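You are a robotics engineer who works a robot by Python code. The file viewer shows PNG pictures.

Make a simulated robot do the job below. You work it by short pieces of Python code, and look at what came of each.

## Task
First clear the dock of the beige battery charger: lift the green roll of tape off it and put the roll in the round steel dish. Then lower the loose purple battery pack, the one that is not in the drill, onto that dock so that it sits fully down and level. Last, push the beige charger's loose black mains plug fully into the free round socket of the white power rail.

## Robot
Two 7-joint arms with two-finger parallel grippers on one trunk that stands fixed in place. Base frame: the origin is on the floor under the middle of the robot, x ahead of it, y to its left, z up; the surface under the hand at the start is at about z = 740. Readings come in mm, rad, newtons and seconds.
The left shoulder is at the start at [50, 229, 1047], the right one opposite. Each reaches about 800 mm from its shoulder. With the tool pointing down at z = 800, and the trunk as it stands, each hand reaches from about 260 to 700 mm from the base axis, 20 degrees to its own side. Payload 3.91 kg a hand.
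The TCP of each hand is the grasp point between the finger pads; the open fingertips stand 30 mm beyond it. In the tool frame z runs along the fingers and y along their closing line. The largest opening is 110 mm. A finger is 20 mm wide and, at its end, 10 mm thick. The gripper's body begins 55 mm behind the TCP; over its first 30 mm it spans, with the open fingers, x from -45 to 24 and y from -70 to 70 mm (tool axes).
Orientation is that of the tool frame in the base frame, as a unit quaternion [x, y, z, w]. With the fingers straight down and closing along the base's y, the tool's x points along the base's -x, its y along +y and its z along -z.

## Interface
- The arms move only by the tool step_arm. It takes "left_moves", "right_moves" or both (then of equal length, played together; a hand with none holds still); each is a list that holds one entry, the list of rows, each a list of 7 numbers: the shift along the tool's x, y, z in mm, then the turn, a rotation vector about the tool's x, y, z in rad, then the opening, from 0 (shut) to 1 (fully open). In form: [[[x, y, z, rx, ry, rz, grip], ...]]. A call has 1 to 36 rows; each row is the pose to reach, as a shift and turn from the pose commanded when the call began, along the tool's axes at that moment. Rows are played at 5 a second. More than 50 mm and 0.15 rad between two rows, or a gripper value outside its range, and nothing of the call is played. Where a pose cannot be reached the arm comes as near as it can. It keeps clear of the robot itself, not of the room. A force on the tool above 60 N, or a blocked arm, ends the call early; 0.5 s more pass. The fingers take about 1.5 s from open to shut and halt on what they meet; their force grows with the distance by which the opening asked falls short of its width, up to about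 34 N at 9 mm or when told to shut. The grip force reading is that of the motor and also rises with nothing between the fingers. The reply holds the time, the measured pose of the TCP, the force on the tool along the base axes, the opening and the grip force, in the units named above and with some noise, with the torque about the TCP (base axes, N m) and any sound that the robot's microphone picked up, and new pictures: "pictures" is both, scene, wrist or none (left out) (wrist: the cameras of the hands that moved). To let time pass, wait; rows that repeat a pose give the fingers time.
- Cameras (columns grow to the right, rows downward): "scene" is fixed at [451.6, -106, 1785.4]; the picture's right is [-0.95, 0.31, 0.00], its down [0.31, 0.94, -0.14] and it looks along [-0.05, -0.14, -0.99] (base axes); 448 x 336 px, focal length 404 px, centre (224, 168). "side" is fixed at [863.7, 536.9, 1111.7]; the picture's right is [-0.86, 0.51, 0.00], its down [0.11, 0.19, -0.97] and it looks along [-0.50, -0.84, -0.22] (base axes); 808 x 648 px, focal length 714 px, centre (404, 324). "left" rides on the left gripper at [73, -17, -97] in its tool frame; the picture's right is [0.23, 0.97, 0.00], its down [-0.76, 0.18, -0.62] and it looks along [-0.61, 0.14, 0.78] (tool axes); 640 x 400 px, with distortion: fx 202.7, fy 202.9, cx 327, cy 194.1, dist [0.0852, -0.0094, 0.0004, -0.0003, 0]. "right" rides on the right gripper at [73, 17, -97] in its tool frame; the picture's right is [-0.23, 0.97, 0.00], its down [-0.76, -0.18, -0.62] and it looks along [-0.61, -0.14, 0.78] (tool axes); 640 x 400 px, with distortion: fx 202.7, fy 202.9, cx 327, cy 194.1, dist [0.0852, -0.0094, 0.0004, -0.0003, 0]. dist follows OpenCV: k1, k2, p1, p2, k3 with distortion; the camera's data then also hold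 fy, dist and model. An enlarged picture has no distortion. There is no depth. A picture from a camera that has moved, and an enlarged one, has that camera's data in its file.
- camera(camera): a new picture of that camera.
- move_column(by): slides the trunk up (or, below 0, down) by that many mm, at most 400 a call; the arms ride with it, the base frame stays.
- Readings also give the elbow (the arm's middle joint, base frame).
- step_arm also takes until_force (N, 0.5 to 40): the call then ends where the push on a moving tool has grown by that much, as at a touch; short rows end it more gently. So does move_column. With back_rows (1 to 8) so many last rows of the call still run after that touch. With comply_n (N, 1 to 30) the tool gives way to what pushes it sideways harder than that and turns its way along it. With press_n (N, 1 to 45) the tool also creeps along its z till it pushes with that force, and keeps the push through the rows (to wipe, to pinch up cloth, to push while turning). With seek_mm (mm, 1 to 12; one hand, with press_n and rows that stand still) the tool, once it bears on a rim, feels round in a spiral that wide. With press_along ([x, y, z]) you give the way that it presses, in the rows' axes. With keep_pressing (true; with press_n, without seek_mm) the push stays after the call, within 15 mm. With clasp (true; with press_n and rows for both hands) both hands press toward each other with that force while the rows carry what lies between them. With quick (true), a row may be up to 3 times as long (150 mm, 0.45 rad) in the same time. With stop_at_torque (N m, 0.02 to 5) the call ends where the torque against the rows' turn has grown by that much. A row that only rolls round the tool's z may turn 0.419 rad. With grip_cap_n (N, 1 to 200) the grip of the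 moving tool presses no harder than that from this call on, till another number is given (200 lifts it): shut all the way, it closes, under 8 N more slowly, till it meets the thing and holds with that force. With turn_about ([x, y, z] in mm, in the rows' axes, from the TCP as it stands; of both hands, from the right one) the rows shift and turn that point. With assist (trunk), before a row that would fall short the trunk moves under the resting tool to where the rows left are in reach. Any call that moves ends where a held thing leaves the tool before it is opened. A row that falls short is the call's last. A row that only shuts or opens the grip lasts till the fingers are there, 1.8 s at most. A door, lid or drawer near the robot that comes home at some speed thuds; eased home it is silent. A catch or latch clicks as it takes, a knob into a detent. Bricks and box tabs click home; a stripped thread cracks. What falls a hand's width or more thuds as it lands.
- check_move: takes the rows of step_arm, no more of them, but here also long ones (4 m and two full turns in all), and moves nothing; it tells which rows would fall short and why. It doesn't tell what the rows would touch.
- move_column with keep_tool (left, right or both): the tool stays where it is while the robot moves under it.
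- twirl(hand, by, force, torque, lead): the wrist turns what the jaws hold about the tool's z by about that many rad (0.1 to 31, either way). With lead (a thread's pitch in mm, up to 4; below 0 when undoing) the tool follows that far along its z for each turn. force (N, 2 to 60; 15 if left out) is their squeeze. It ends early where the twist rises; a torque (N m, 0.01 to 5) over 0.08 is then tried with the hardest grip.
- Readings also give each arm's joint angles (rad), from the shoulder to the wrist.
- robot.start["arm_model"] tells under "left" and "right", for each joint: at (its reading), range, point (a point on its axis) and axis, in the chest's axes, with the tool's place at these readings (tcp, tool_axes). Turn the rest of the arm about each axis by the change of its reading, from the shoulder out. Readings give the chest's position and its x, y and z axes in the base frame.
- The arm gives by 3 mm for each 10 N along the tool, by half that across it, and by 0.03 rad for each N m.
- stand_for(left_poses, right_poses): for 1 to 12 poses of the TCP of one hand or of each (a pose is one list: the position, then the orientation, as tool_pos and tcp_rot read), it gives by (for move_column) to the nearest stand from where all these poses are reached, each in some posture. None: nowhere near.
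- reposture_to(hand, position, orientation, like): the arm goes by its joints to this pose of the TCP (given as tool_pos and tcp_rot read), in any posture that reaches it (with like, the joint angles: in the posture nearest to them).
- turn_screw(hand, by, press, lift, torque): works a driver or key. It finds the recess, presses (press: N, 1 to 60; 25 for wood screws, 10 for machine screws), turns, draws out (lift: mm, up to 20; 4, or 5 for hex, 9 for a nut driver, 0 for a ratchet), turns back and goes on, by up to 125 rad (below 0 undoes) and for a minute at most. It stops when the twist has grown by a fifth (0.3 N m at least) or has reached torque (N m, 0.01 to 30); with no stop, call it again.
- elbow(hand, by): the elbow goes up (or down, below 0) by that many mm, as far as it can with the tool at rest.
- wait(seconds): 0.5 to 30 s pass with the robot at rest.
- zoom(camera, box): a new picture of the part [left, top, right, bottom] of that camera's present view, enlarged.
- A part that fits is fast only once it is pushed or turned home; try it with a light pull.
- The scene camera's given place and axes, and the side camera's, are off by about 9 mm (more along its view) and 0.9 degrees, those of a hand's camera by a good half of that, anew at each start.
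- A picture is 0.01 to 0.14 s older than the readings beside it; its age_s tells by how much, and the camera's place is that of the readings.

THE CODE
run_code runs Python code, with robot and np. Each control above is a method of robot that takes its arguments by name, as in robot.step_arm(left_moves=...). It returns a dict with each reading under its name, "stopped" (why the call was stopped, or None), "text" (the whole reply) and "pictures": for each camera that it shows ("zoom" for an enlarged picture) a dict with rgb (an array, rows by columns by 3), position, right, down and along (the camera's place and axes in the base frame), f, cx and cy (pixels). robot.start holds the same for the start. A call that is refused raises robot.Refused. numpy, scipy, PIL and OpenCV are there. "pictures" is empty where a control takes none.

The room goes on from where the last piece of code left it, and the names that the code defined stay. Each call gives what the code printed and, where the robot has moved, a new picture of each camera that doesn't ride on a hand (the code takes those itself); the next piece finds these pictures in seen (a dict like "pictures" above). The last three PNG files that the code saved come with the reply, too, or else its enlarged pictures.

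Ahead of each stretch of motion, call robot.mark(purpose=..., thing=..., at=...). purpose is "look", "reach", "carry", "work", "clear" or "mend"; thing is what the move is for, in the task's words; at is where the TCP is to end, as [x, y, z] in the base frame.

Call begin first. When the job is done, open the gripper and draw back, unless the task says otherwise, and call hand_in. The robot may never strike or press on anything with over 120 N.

Request:
begin()

```text
The code runs in /workdir/runs/start0.
time: 0.0
left_tool_pos: [491.2, 46.2, 1100.9]
left_tcp_rot: [0.001, 1.0, 0.0, 0.0]
left_wrist_force: [1.1, -0.1, -0.6]
left_moment: [-0.02, -0.02, -0.03]
left_finger_gap: 110.0
left_gripper_force: 0.2
left_joint angles: [2.021, 0.204, -1.473, 1.134, -1.232, 1.918, -2.131]
left_elbow: [327.5, 275.7, 1182.4]
right_tool_pos: [446.2, -367.2, 1063.1]
right_tcp_rot: [0.001, 1.0, 0.0, 0.001]
right_wrist_force: [0.9, -0.5, 0.1]
right_moment: [0.0, -0.01, 0.01]
right_finger_gap: 110.3
right_gripper_force: 0.0
right_joint angles: [-0.431, 2.325, 0.536, 1.536, -0.899, 1.571, -2.81]
right_elbow: [157.8, -448.7, 1239.9]
trunk travel left (down, up): [-267.0, 236.0]
chest position: [-0.9, -0.3, 1047.8]
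chest axes: [[1.0, -0.0004, 0.0], [0.0004, 1.0, 0.0], [0.0, 0.0, 1.0]]
at 0 s; pictures: scene, side
```

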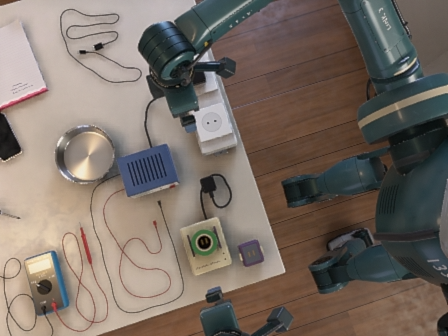

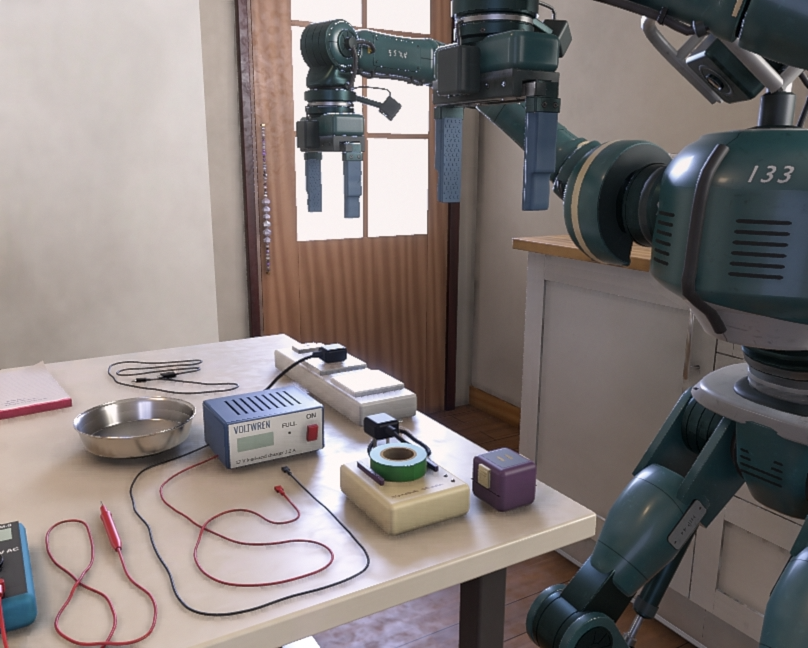

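```python
from PIL import Image
import json
print(robot.start.keys())
for k,v in robot.start.items():
    if k not in('pictures','text'): print(k,v)
def save(p,name,scale=1):
    im=Image.fromarray(np.asarray(p['rgb']).astype(np.uint8))
    if scale!=1: im=im.resize((int(im.width*scale),int(im.height*scale)),Image.LANCZOS)
    im.save(name)
def Z(cam,box,name):
    r=robot.zoom(camera=cam,box=box); p=r['pictures']['zoom']; save(p,name)
    print(name,p['rgb'].shape,{k:v for k,v in p.items() if k!='rgb'}); return p
z1=Z('scene',[170,200,280,285],'z1.png')
z2=Z('side',[330,400,550,550],'z2.png')
z3=Z('scene',[170,90,260,220],'z3.png')
```

```text
dict_keys(['stopped', 'text', 'time', 'left_tool_pos', 'left_tcp_rot', 'left_wrist_force', 'left_moment', 'left_finger_gap', 'left_gripper_force', 'left_joint angles', 'left_elbow', 'right_tool_pos', 'right_tcp_rot', 'right_wrist_force', 'right_moment', 'right_finger_gap', 'right_gripper_force', 'right_joint angles', 'right_elbow', 'trunk travel left (down, up)', 'chest position', 'chest axes', 'pictures', 'arm_model'])
stopped None
time 0.0
left_tool_pos [491.2, 46.2, 1100.9]
left_tcp_rot [0.001, 1.0, 0.0, 0.0]
left_wrist_force [1.1, -0.1, -0.6]
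left_moment [-0.02, -0.02, -0.03]
left_finger_gap 110.0
left_gripper_force 0.2
left_joint angles [2.021, 0.204, -1.473, 1.134, -1.232, 1.918, -2.131]
left_elbow [327.5, 275.7, 1182.4]
right_tool_pos [446.2, -367.2, 1063.1]
right_tcp_rot [0.001, 1.0, 0.0, 0.001]
right_wrist_force [0.9, -0.5, 0.1]
right_moment [0.0, -0.01, 0.01]
right_finger_gap 110.3
right_gripper_force 0.0
right_joint angles [-0.431, 2.325, 0.536, 1.536, -0.899, 1.571, -2.81]
right_elbow [157.8, -448.7, 1239.9]
trunk travel left (down, up) [-267.0, 236.0]
chest position [-0.9, -0.3, 1047.8]
chest axes [[1.0, -0.0004, 0.0], [0.0004, 1.0, 0.0], [0.0, 0.0, 1.0]]
arm_model {'left': {'at': [2.02144, 0.20508, -1.47323, 1.13394, -1.23255, 1.91742, -2.13105], 'range': [[-1.15192, 2.96706], [-0.40143, 2.56563], [-2.56563, 2.56563], [0.03491, 2.51327], [-2.86234, 2.86234], [-2.00713, 2.00713], [-3.00197, 3.00197]], 'point': [[50.0, 164.6, 0.0], [50.0, 229.0, 0.0], [132.0, 247.9, 39.7], [326.0, 272.6, 135.7], [388.8, 208.1, 174.6], [490.7, 45.5, 243.9], [490.7, 45.5, 188.9]], 'axis': [[0.0, -1.0, 0.0], [-0.4356, 0.0, 0.9001], [-0.8813, -0.2036, -0.4265], [0.4514, -0.0953, -0.8872], [-0.4997, 0.7968, -0.3398], [0.8472, 0.5313, 0.0], [-0.0001, 0.0001, 1.0]], 'slides': [False, False, False, False, False, False, False], 'tcp': [490.7, 45.5, 53.9], 'tool_axes': [[-1.0, 0.0001, -0.0001], [0.0001, 1.0, -0.0001], [0.0001, -0.0001, -1.0]]}, 'right': {'at': [-0.43057, 2.32548, 0.53599, 1.53554, -0.89902, 1.57132, -2.81033], 'range': [[-1.15192, 2.96706], [-0.40143, 2.56563], [-2.56563, 2.56563], [0.03491, 2.51327], [-2.86234, 2.86234], [-2.00713, 2.00713], [-3.00197, 3.00197]], 'point': [[50.0, -164.6, 0.0], [50.0, -229.0, 0.0], [76.6, -296.7, 57.9], [157.4, -447.8, 192.6], [253.2, -431.5, 205.1], [446.2, -365.4, 205.4], [446.3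, -365.5, 150.4]], 'axis': [[0.0, -1.0, 0.0], [-0.9087, 0.0, 0.4174], [0.2859, -0.7285, 0.6225], [-0.2027, 0.589, 0.7823], [0.9461, 0.324, 0.0011], [-0.324, 0.9461, -0.0007], [0.0007, -0.0005, -1.0]], 'slides': [False, False, False, False, False, False, False], 'tcp': [446.4, -365.5, 15.4], 'tool_axes': [[-1.0, 0.0013, -0.0007], [0.0013, 1.0, -0.0005], [0.0007, -0.0005, -1.0]]}}
z1.png (336, 448, 3) {'position': array([ 451.6, -106. , 1785.4]), 'right': array([-0.9493,  0.3143,  0.    ]), 'down': array([ 0.311 ,  0.9393, -0.1449]), 'along': array([-0.0456, -0.1376, -0.9894]), 'f': 1595.5, 'cx': 220.0, 'cy': -126.5, 'age_s': 0.077}
z2.png (648, 808, 3) {'position': array([ 863.7,  536.9, 1111.7]), 'right': array([-0.8588,  0.5124,  0.    ]), 'down': array([ 0.1149,  0.1926, -0.9745]), 'along': array([-0.4993, -0.8369, -0.2243]), 'f': 2621.0, 'cx': 271.8, 'cy': -230.6, 'age_s': 0.09}
z3.png (336, 448, 3) {'position': array([ 451.6, -106. , 1785.4]), 'right': array([-0.9493,  0.3143,  0.    ]), 'down': array([ 0.311 ,  0.9393, -0.1449]), 'along': array([-0.0456, -0.1376, -0.9894]), 'f': 1043.2, 'cx': 247.3, 'cy': 201.6, 'age_s': 0.077}
at 0 s; pictures: z1.png, z2.png, z3.png
```

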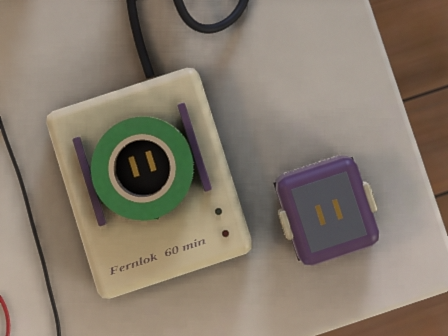

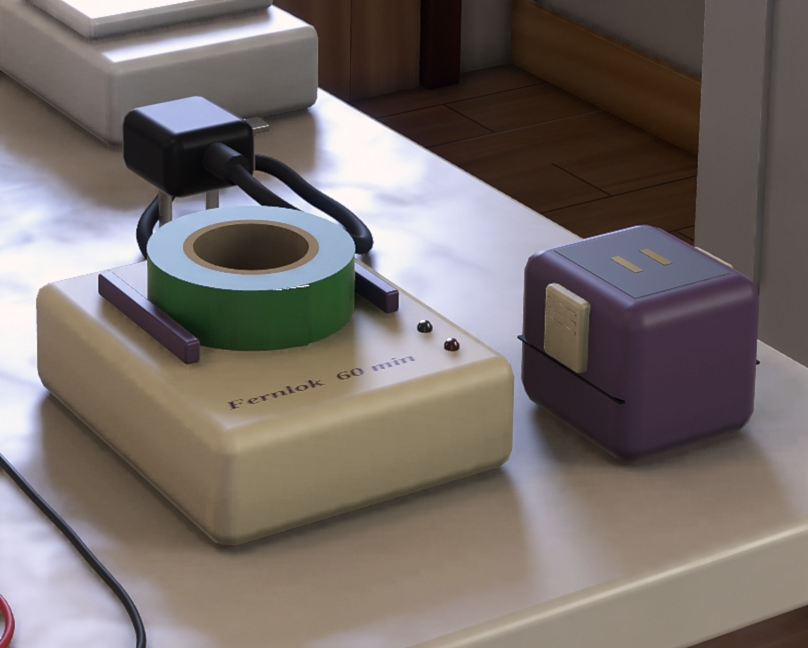

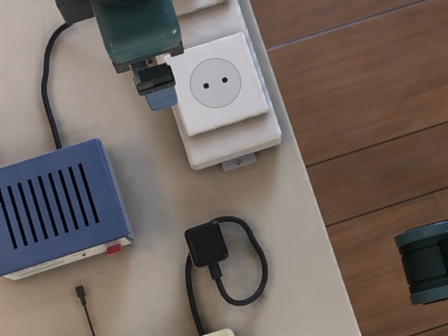

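```python
def C(cam,name=None,scale=1):
    r=robot.camera(camera=cam); p=r['pictures'][cam]
    if name: save(p,name,scale)
    return p
pl=C('left','l.png',2); pr=C('right','r.png',2); ps=C('scene','s.png',3)
for p in (pl,pr): print({k:v for k,v in p.items() if k!='rgb'})
```

```text
{'position': array([ 415.9,   29. , 1197.6]), 'right': array([-2.274e-01,  9.738e-01, -1.000e-04]), 'down': array([0.761 , 0.1777, 0.6239]), 'along': array([ 0.6076,  0.1418, -0.7814]), 'f': 202.7, 'cx': 327.0, 'cy': 194.1, 'fy': 202.9, 'dist': array([ 0.0852, -0.0094,  0.0004, -0.0003,  0.    ]), 'model': 'radial', 'age_s': 0.106}
{'position': array([ 373.4, -349.1, 1160.6]), 'right': array([ 0.2288,  0.9735, -0.0017]), 'down': array([ 0.7617, -0.178 ,  0.623 ]), 'along': array([ 0.6061, -0.1439, -0.7822]), 'f': 202.7, 'cx': 327.0, 'cy': 194.1, 'fy': 202.9, 'dist': array([ 0.0852, -0.0094,  0.0004, -0.0003,  0.    ]), 'model': 'radial', 'age_s': 0.075}
at 0 s; pictures: l.png, r.png, s.png
```

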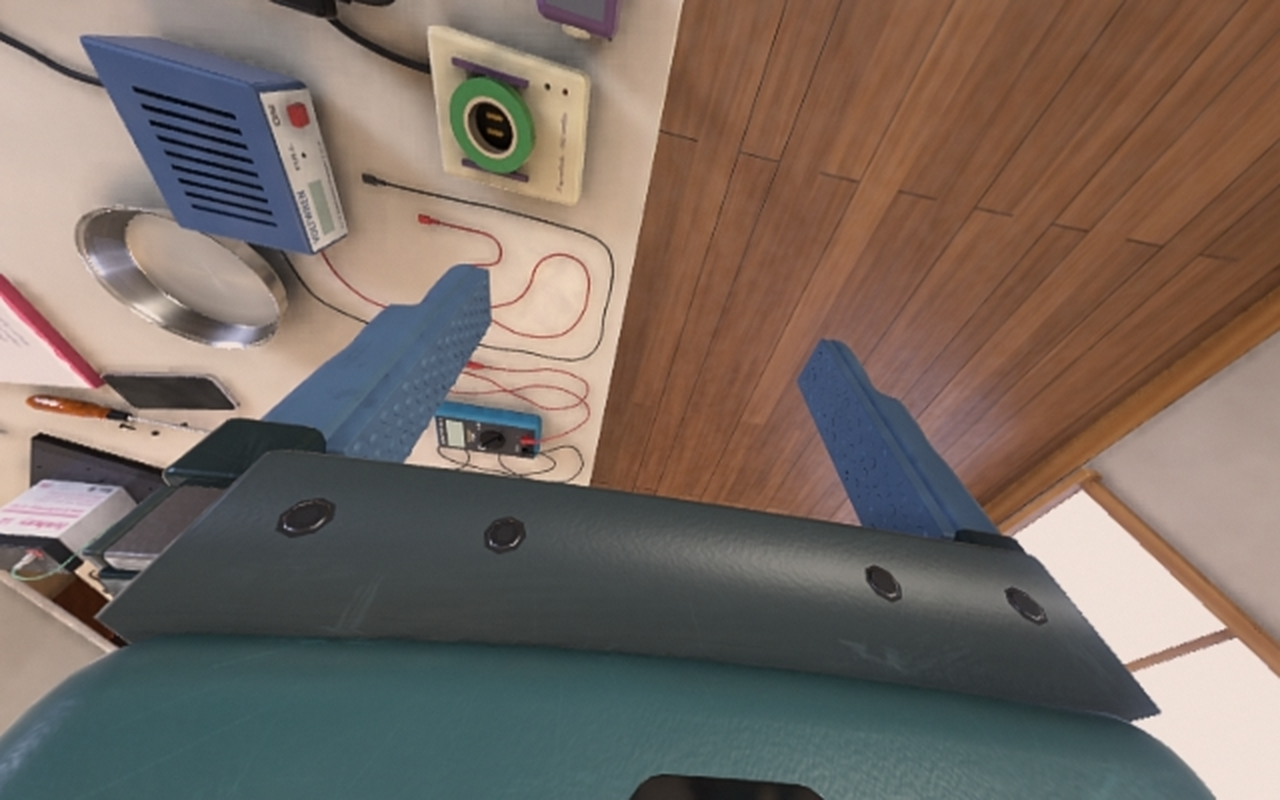

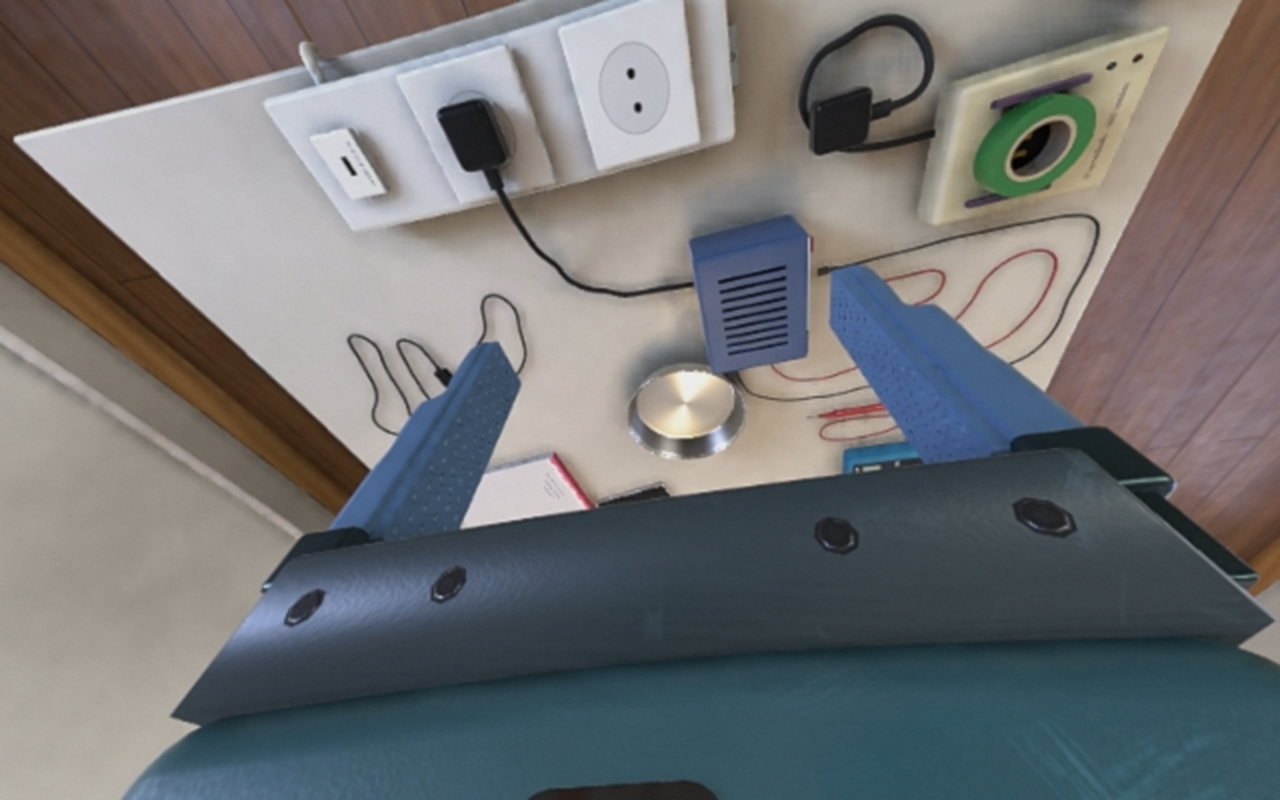

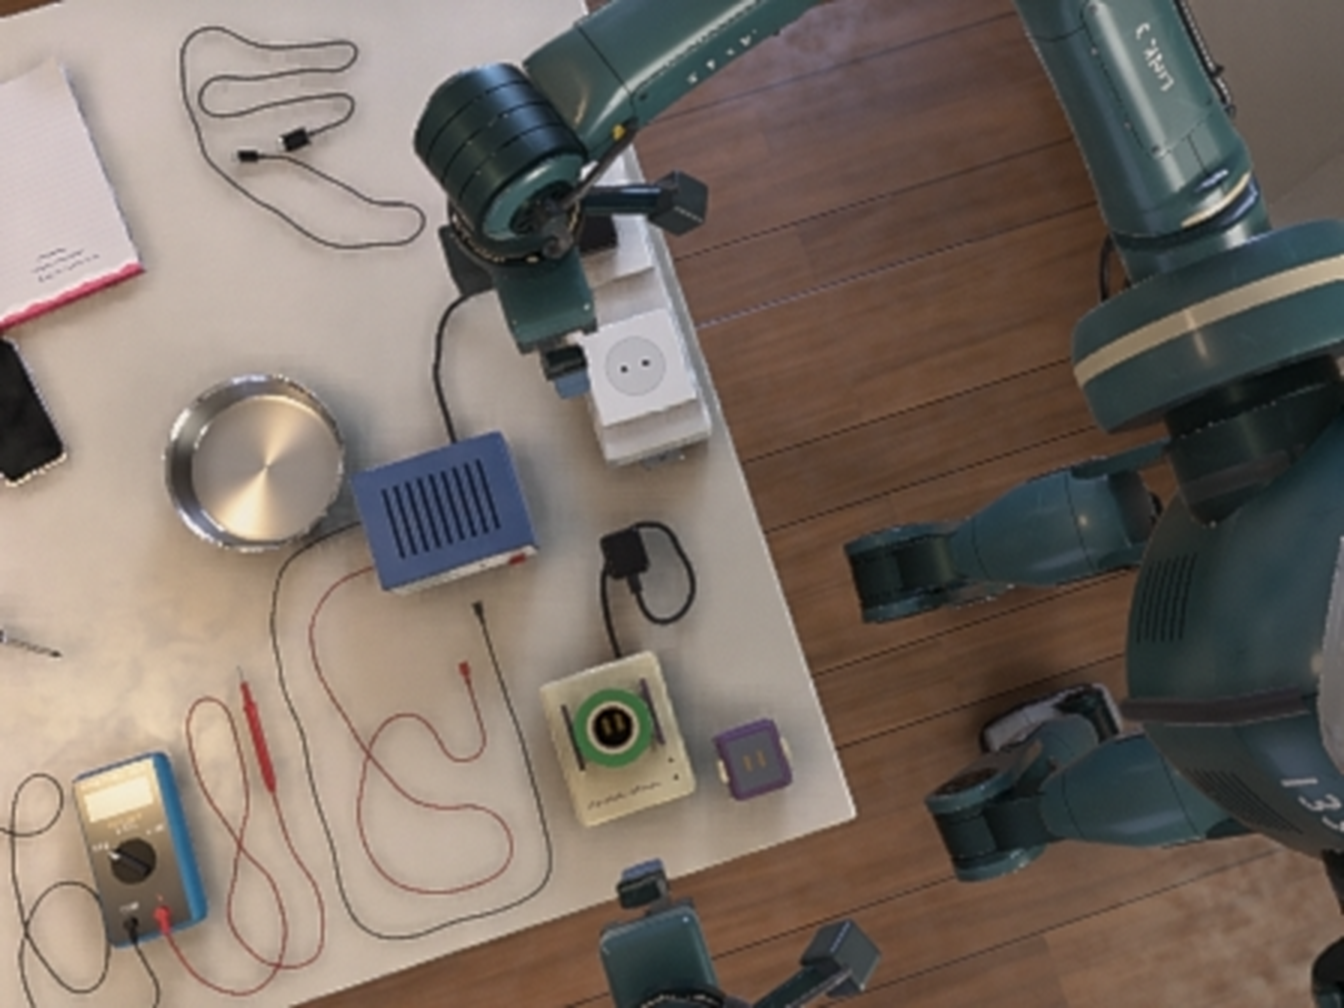

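```python
zb=Z('side',[465,435,545,520],'z1.png')
zp=Z('side',[350,400,445,490],'z2.png')
zl=Z('left',[200,0,320,110],'z3.png')
```

```text
z1.png (648, 808, 3) {'position': array([ 863.7,  536.9, 1111.7]), 'right': array([-0.8588,  0.5124,  0.    ]), 'down': array([ 0.1149,  0.1926, -0.9745]), 'along': array([-0.4993, -0.8369, -0.2243]), 'f': 5440.5, 'cx': -366.0, 'cy': -846.2, 'age_s': 0.09}
z2.png (648, 808, 3) {'position': array([ 863.7,  536.9, 1111.7]), 'right': array([-0.8588,  0.5124,  0.    ]), 'down': array([ 0.1149,  0.1926, -0.9745]), 'along': array([-0.4993, -0.8369, -0.2243]), 'f': 5138.2, 'cx': 450.8, 'cy': -547.2, 'age_s': 0.09}
z3.png (397, 640, 3) {'position': array([ 415.9,   29. , 1197.6]), 'right': array([-2.274e-01,  9.738e-01, -1.000e-04]), 'down': array([0.761 , 0.1777, 0.6239]), 'along': array([ 0.6076,  0.1418, -0.7814]), 'f': 788.9, 'cx': 569.7, 'cy': 710.5, 'age_s': 0.106}
at 0 s; pictures: z1.png, z2.png, z3.png
```

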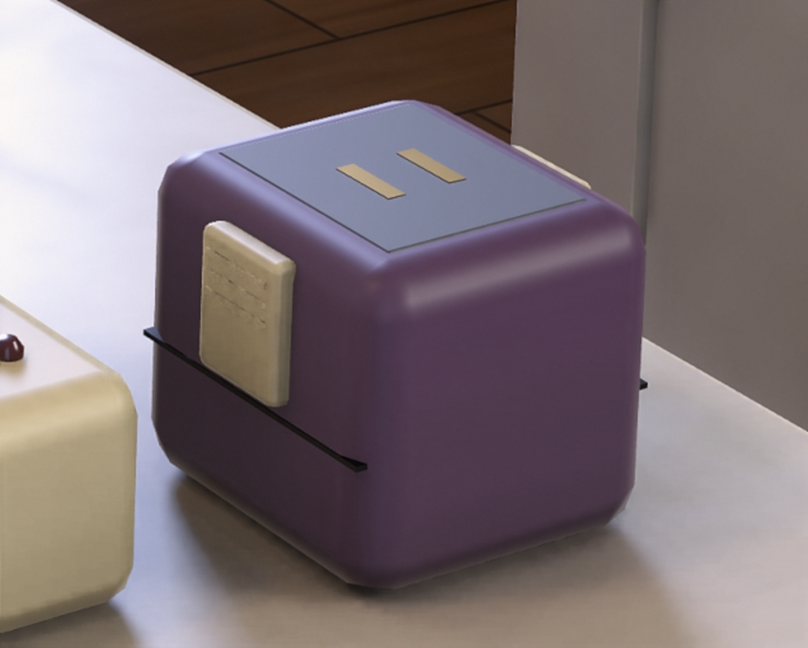

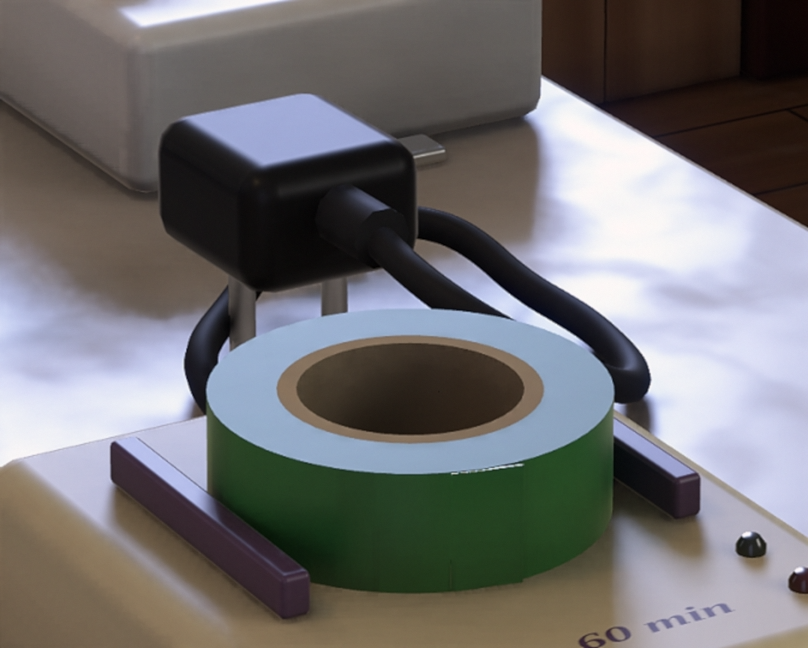

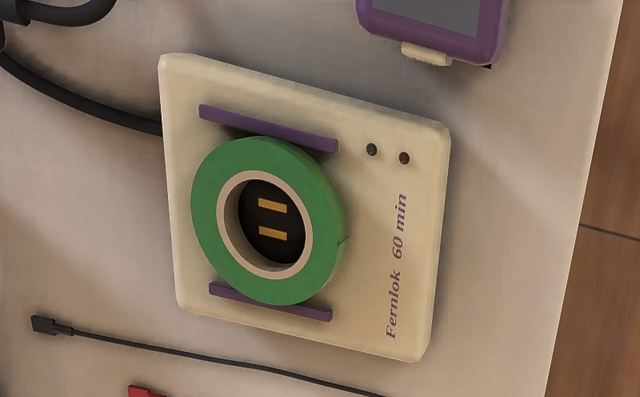

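```python
import cv2
from scipy.spatial.transform import Rotation as Rot
from scipy.optimize import least_squares
def ray(p,u,v):
    if 'dist' in p and p.get('dist') is not None:
        K=np.array([[p['f'],0,p['cx']],[0,p.get('fy',p['f']),p['cy']],[0,0,1]])
        x,y=cv2.undistortPoints(np.array([[[u,v]]],float),K,np.array(p['dist'],float))[0,0]
    else:
        x=(u-p['cx'])/p['f']; y=(v-p['cy'])/p['f']
    d=np.array(p['right'])*x+np.array(p['down'])*y+np.array(p['along'])
    return np.array(p['position'],float), d/np.linalg.norm(d)
def onz(p,u,v,z):
    o,d=ray(p,u,v); return o+d*(z-o[2])/d[2]
def tri(*obs):
    A=np.zeros((3,3));b=np.zeros(3);R=[]
    for p,u,v in obs:
        o,d=ray(p,u,v); M=np.eye(3)-np.outer(d,d); A+=M;b+=M@o;R.append((o,M))
    X=np.linalg.solve(A,b)
    return X,[round(float(np.linalg.norm(M@(X-o))),1) for o,M in R]
def proj(p,X):
    q=np.array(X,float)-np.array(p['position'])
    x=q@np.array(p['right']);y=q@np.array(p['down']);z=q@np.array(p['along'])
    x=x/z;y=y/z
    if 'dist' in p and p.get('dist') is not None:
        k1,k2,p1,p2,k3=p['dist'];r2=x*x+y*y;k=1+k1*r2+k2*r2*r2+k3*r2**3
        x,y=x*k+2*p1*x*y+p2*(r2+2*x*x),y*k+p1*(r2+2*y*y)+2*p2*x*y
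    return np.stack([p['cx']+p['f']*x,p['cy']+p.get('fy',p['f'])*y],-1)
np.set_printoptions(precision=2,suppress=True,linewidth=150)
def Z(cam,box,name=None,scale=1):
    r=robot.zoom(camera=cam,box=[int(b) for b in box]); p=r['pictures']['zoom']
    if name: save(p,name,scale)
    return p
zr1=Z('right',[450,0,600,120],'z1.png',2)
zr2=Z('right',[270,0,380,95],'z2.png',2)
zs1=Z('scene',[176,212,268,281],'z3.png',3)
for p in (zr1,zr2,zs1): print(p['rgb'].shape,p['f'],p['cx'],p['cy'])
```

```text
(397, 640, 3) 714.2 -313.8 632.1
(397, 640, 3) 935.1 328.7 842.3
(336, 448, 3) 1965.4 233.7 -214.3
at 0 s; pictures: z1.png, z2.png, z3.png
```

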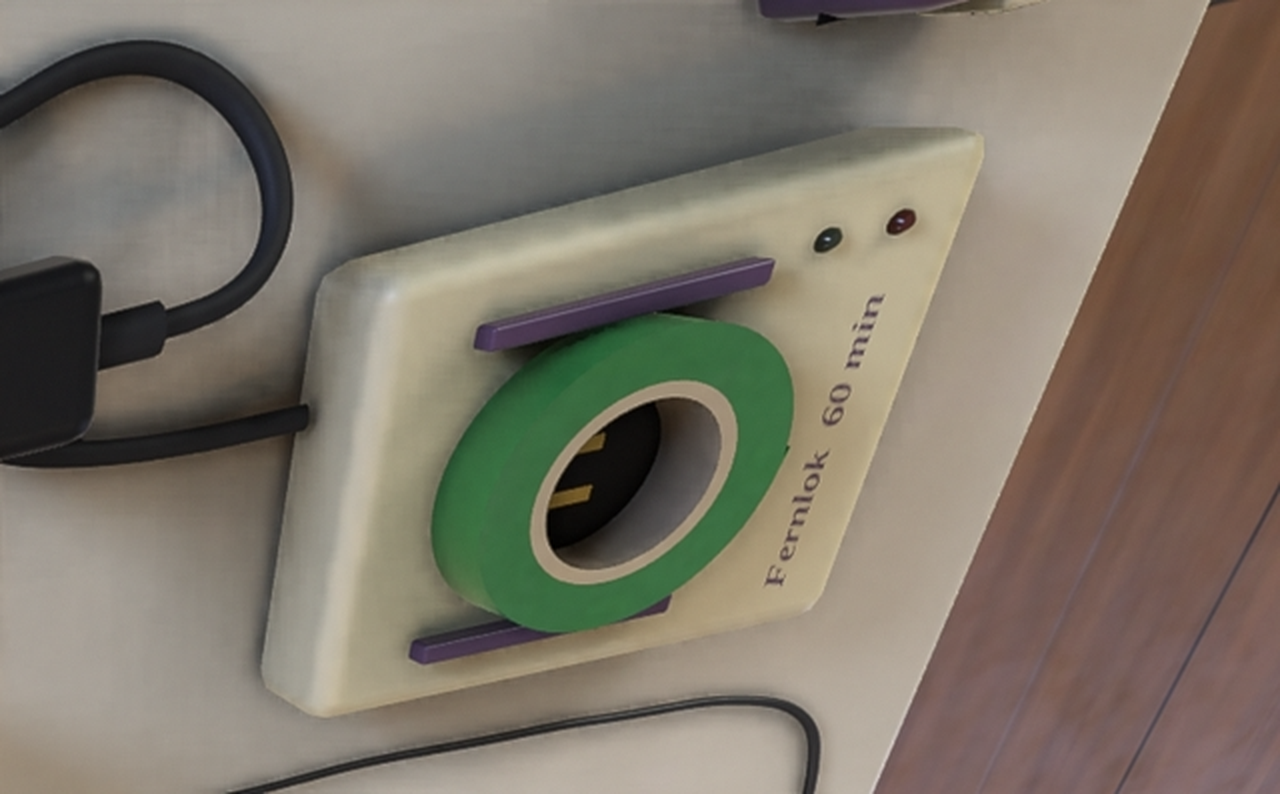

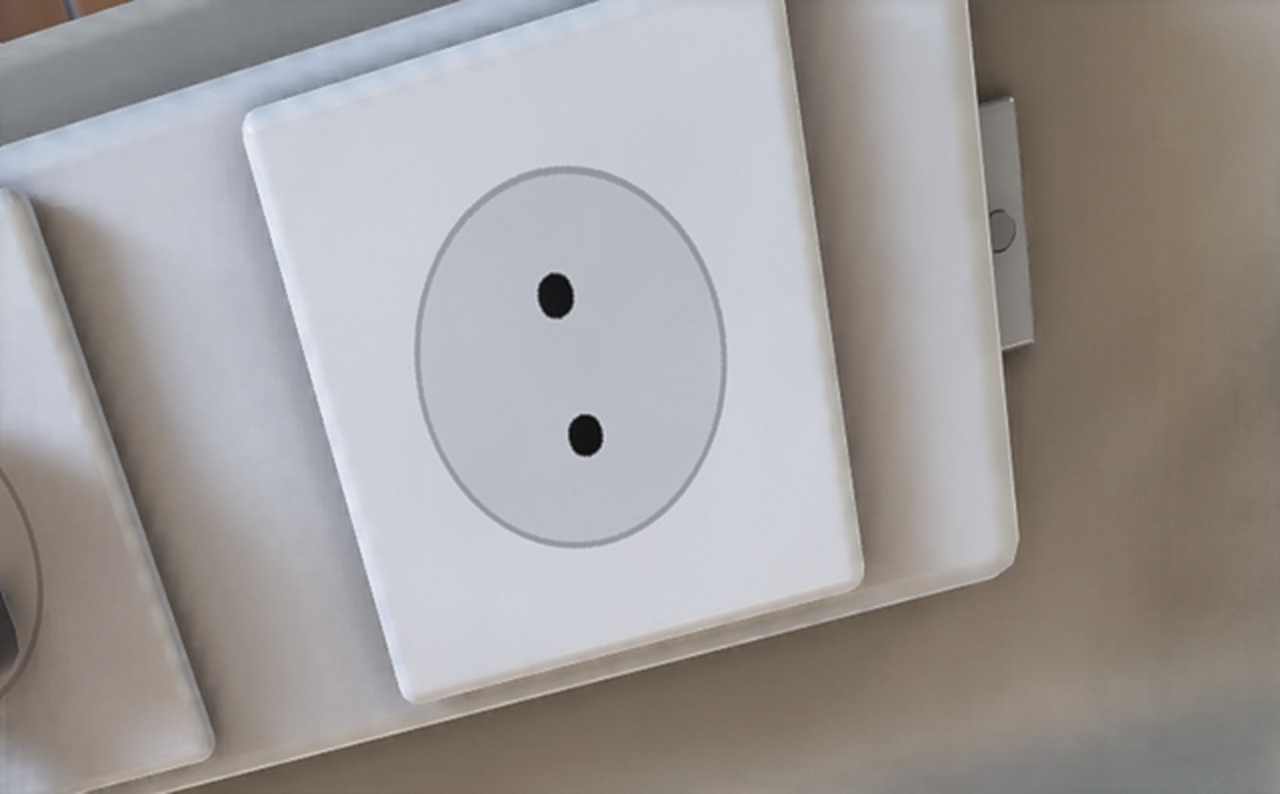

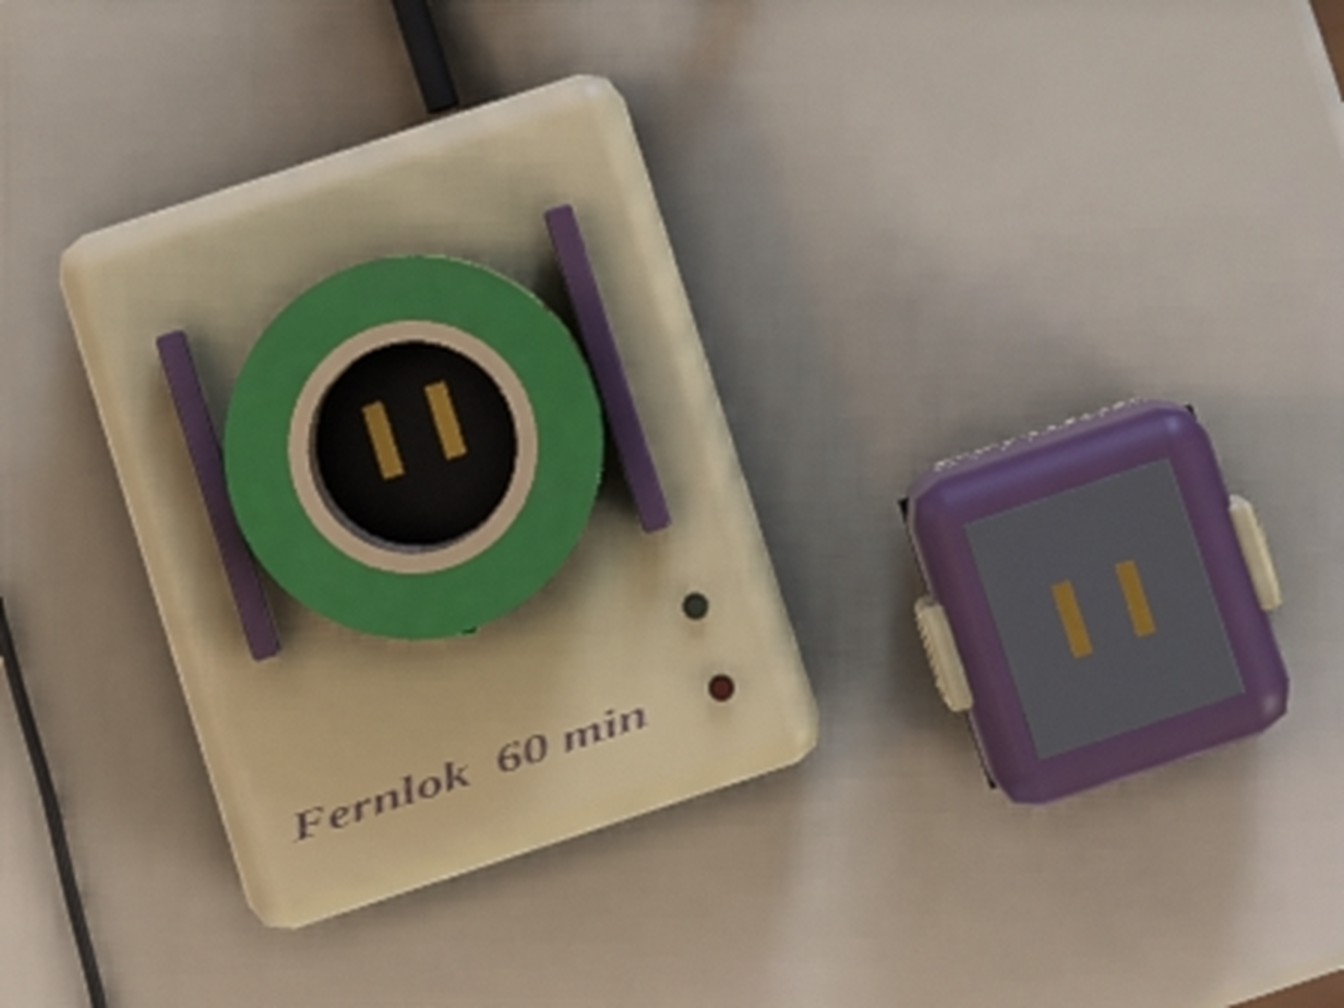

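```python
zs2=Z('scene',[160,105,276,192],'z1.png',3)
save(zl,'z2.png',2)
zr3=Z('right',[385,0,485,90],'z3.png',2)
```

```text
at 0 s; pictures: z1.png, z2.png, z3.png
```

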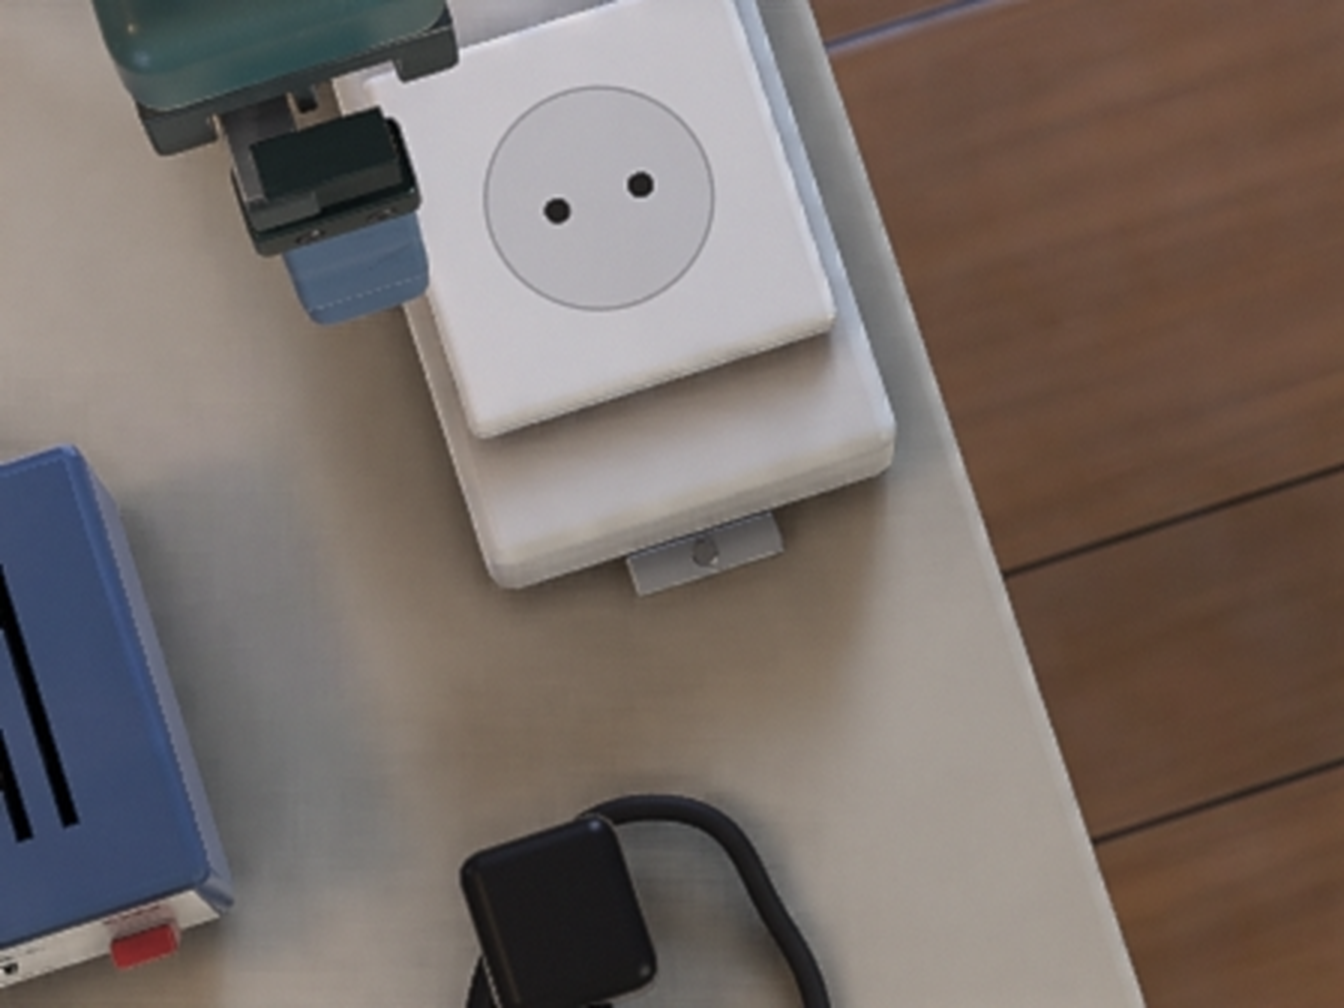

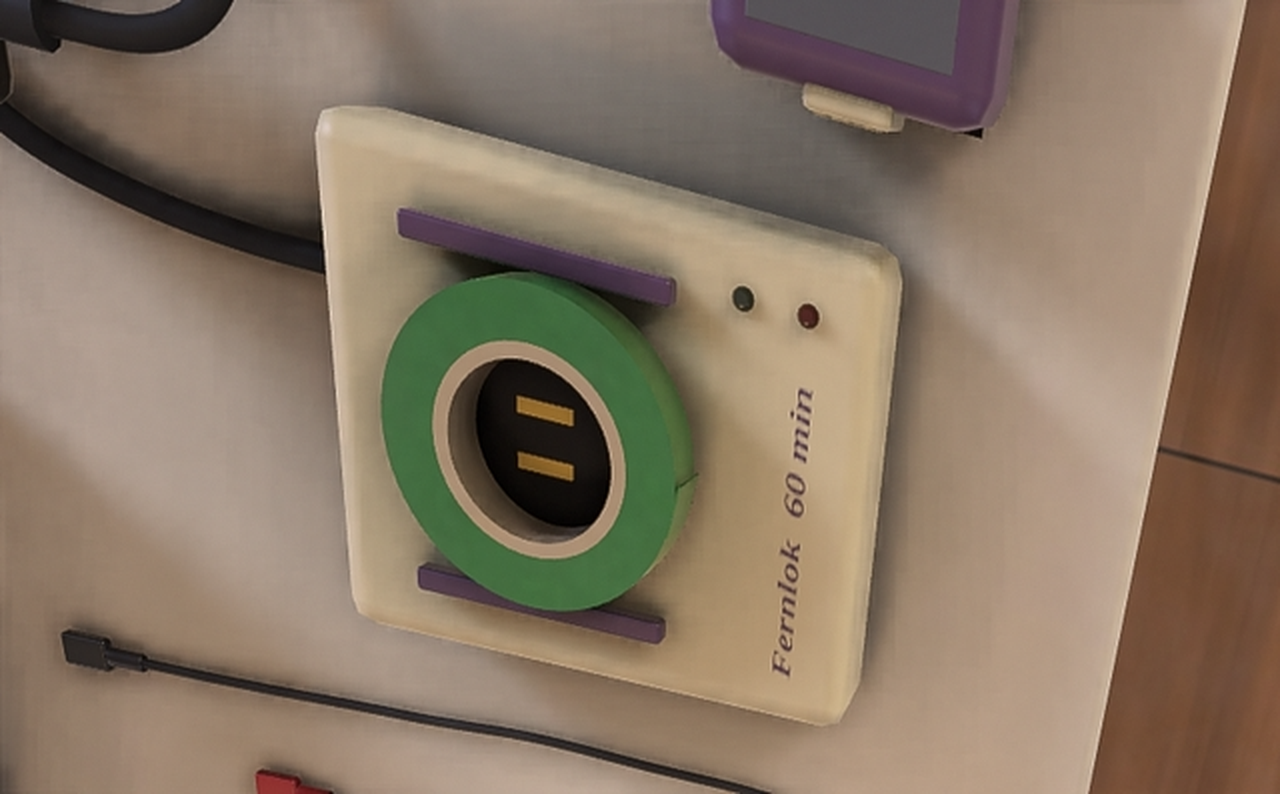

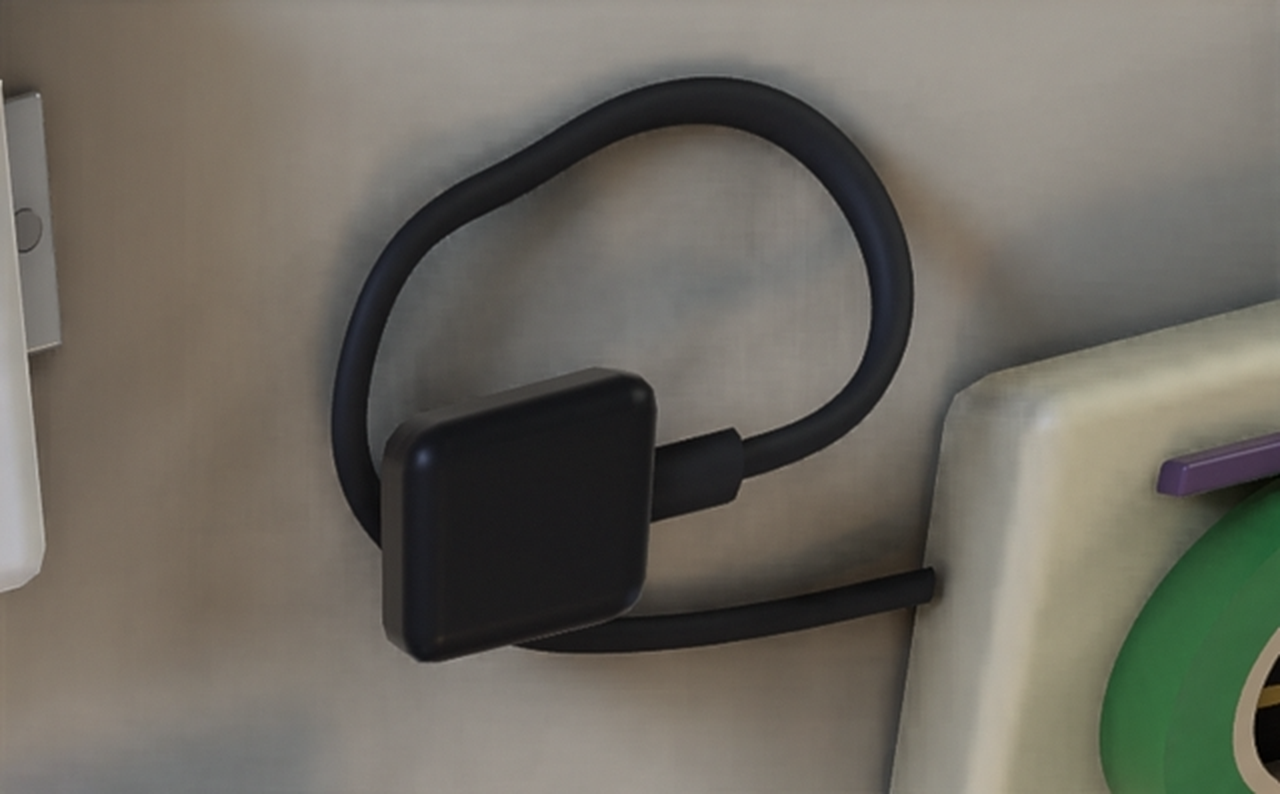

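```python
zd1=Z('side',[265,320,425,440],'z1.png',1.5)
zd2=Z('side',[280,100,580,240],'z2.png',1.5)
zd3=Z('side',[60,360,340,500],'z3.png',1.5)
```

```text
at 0 s; pictures: z1.png, z2.png, z3.png
```

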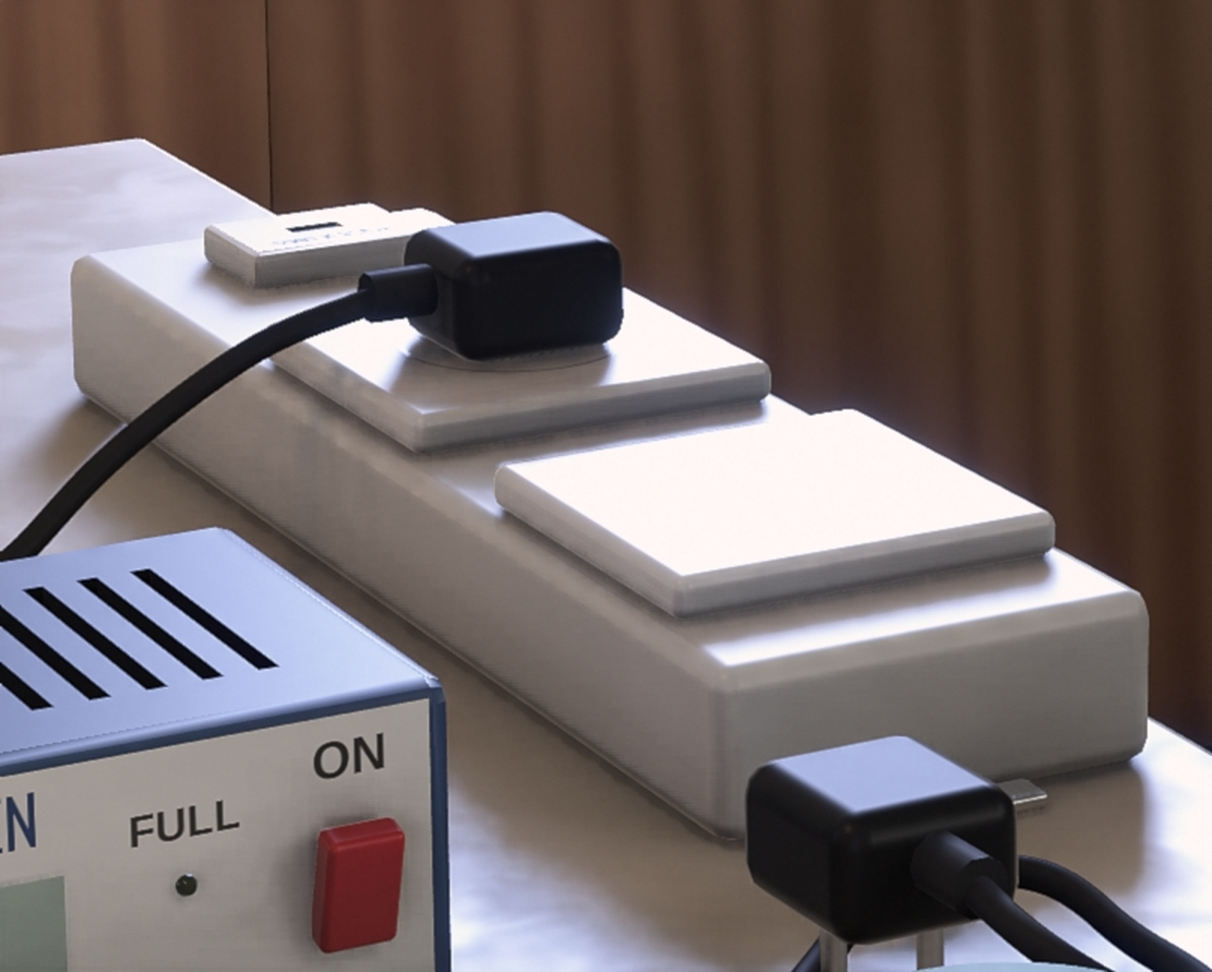

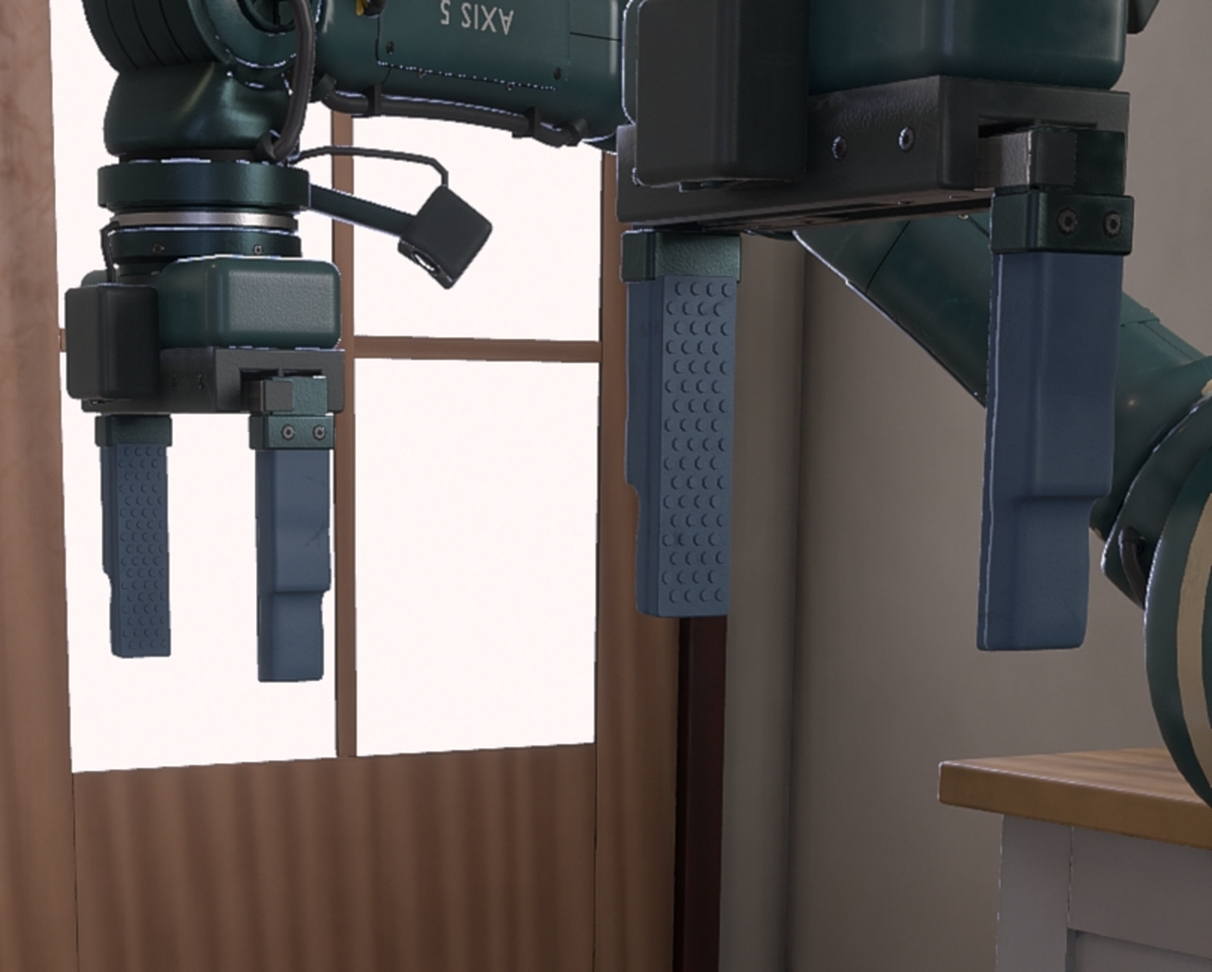

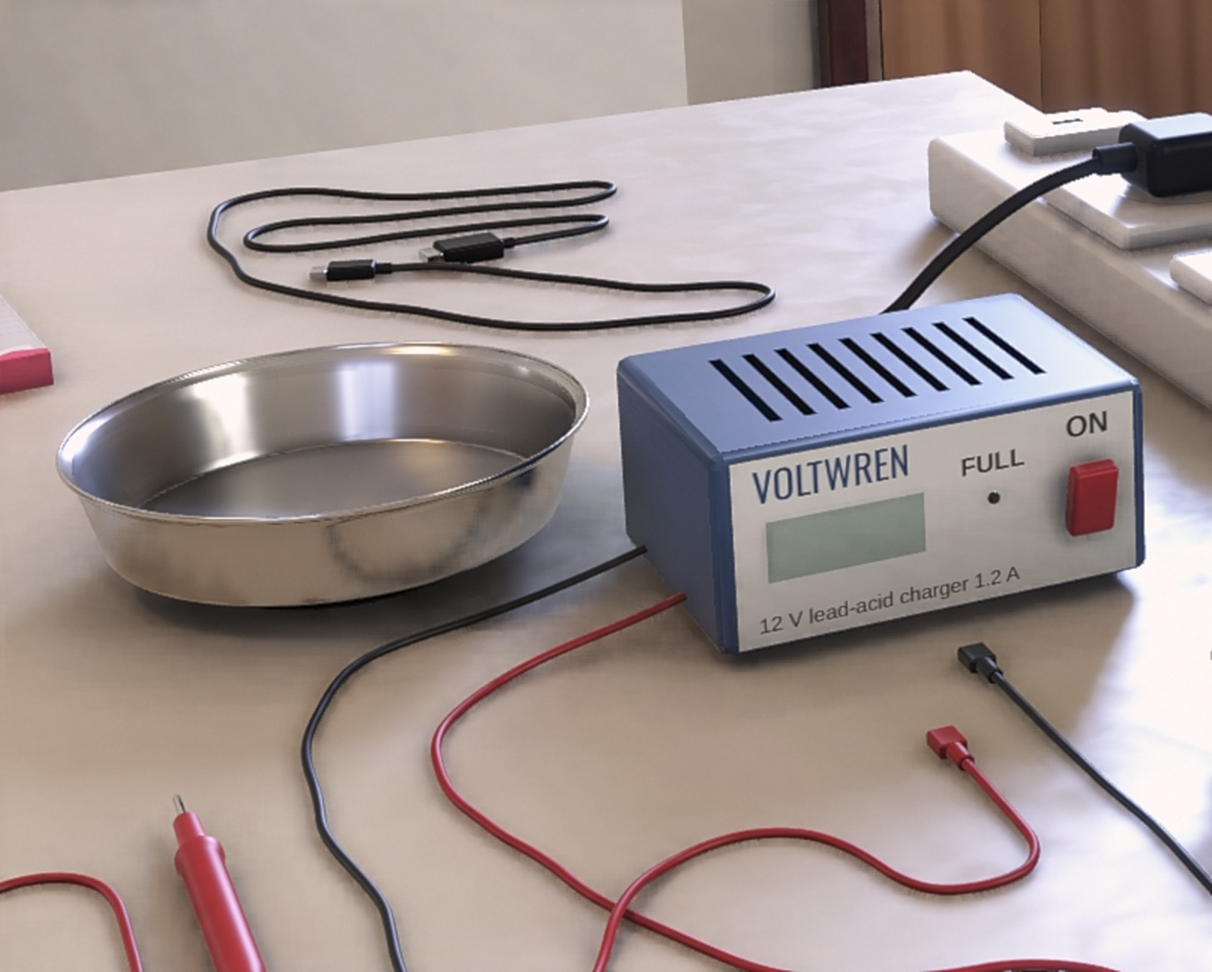

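```python
zs3=Z('scene',[48,112,188,217],'z1.png',3)
zl2=Z('left',[30,10,230,135],'z2.png',2)
zr4=Z('right',[305,95,455,235],'z3.png',2)
```

```text
at 0 s; pictures: z1.png, z2.png, z3.png
```

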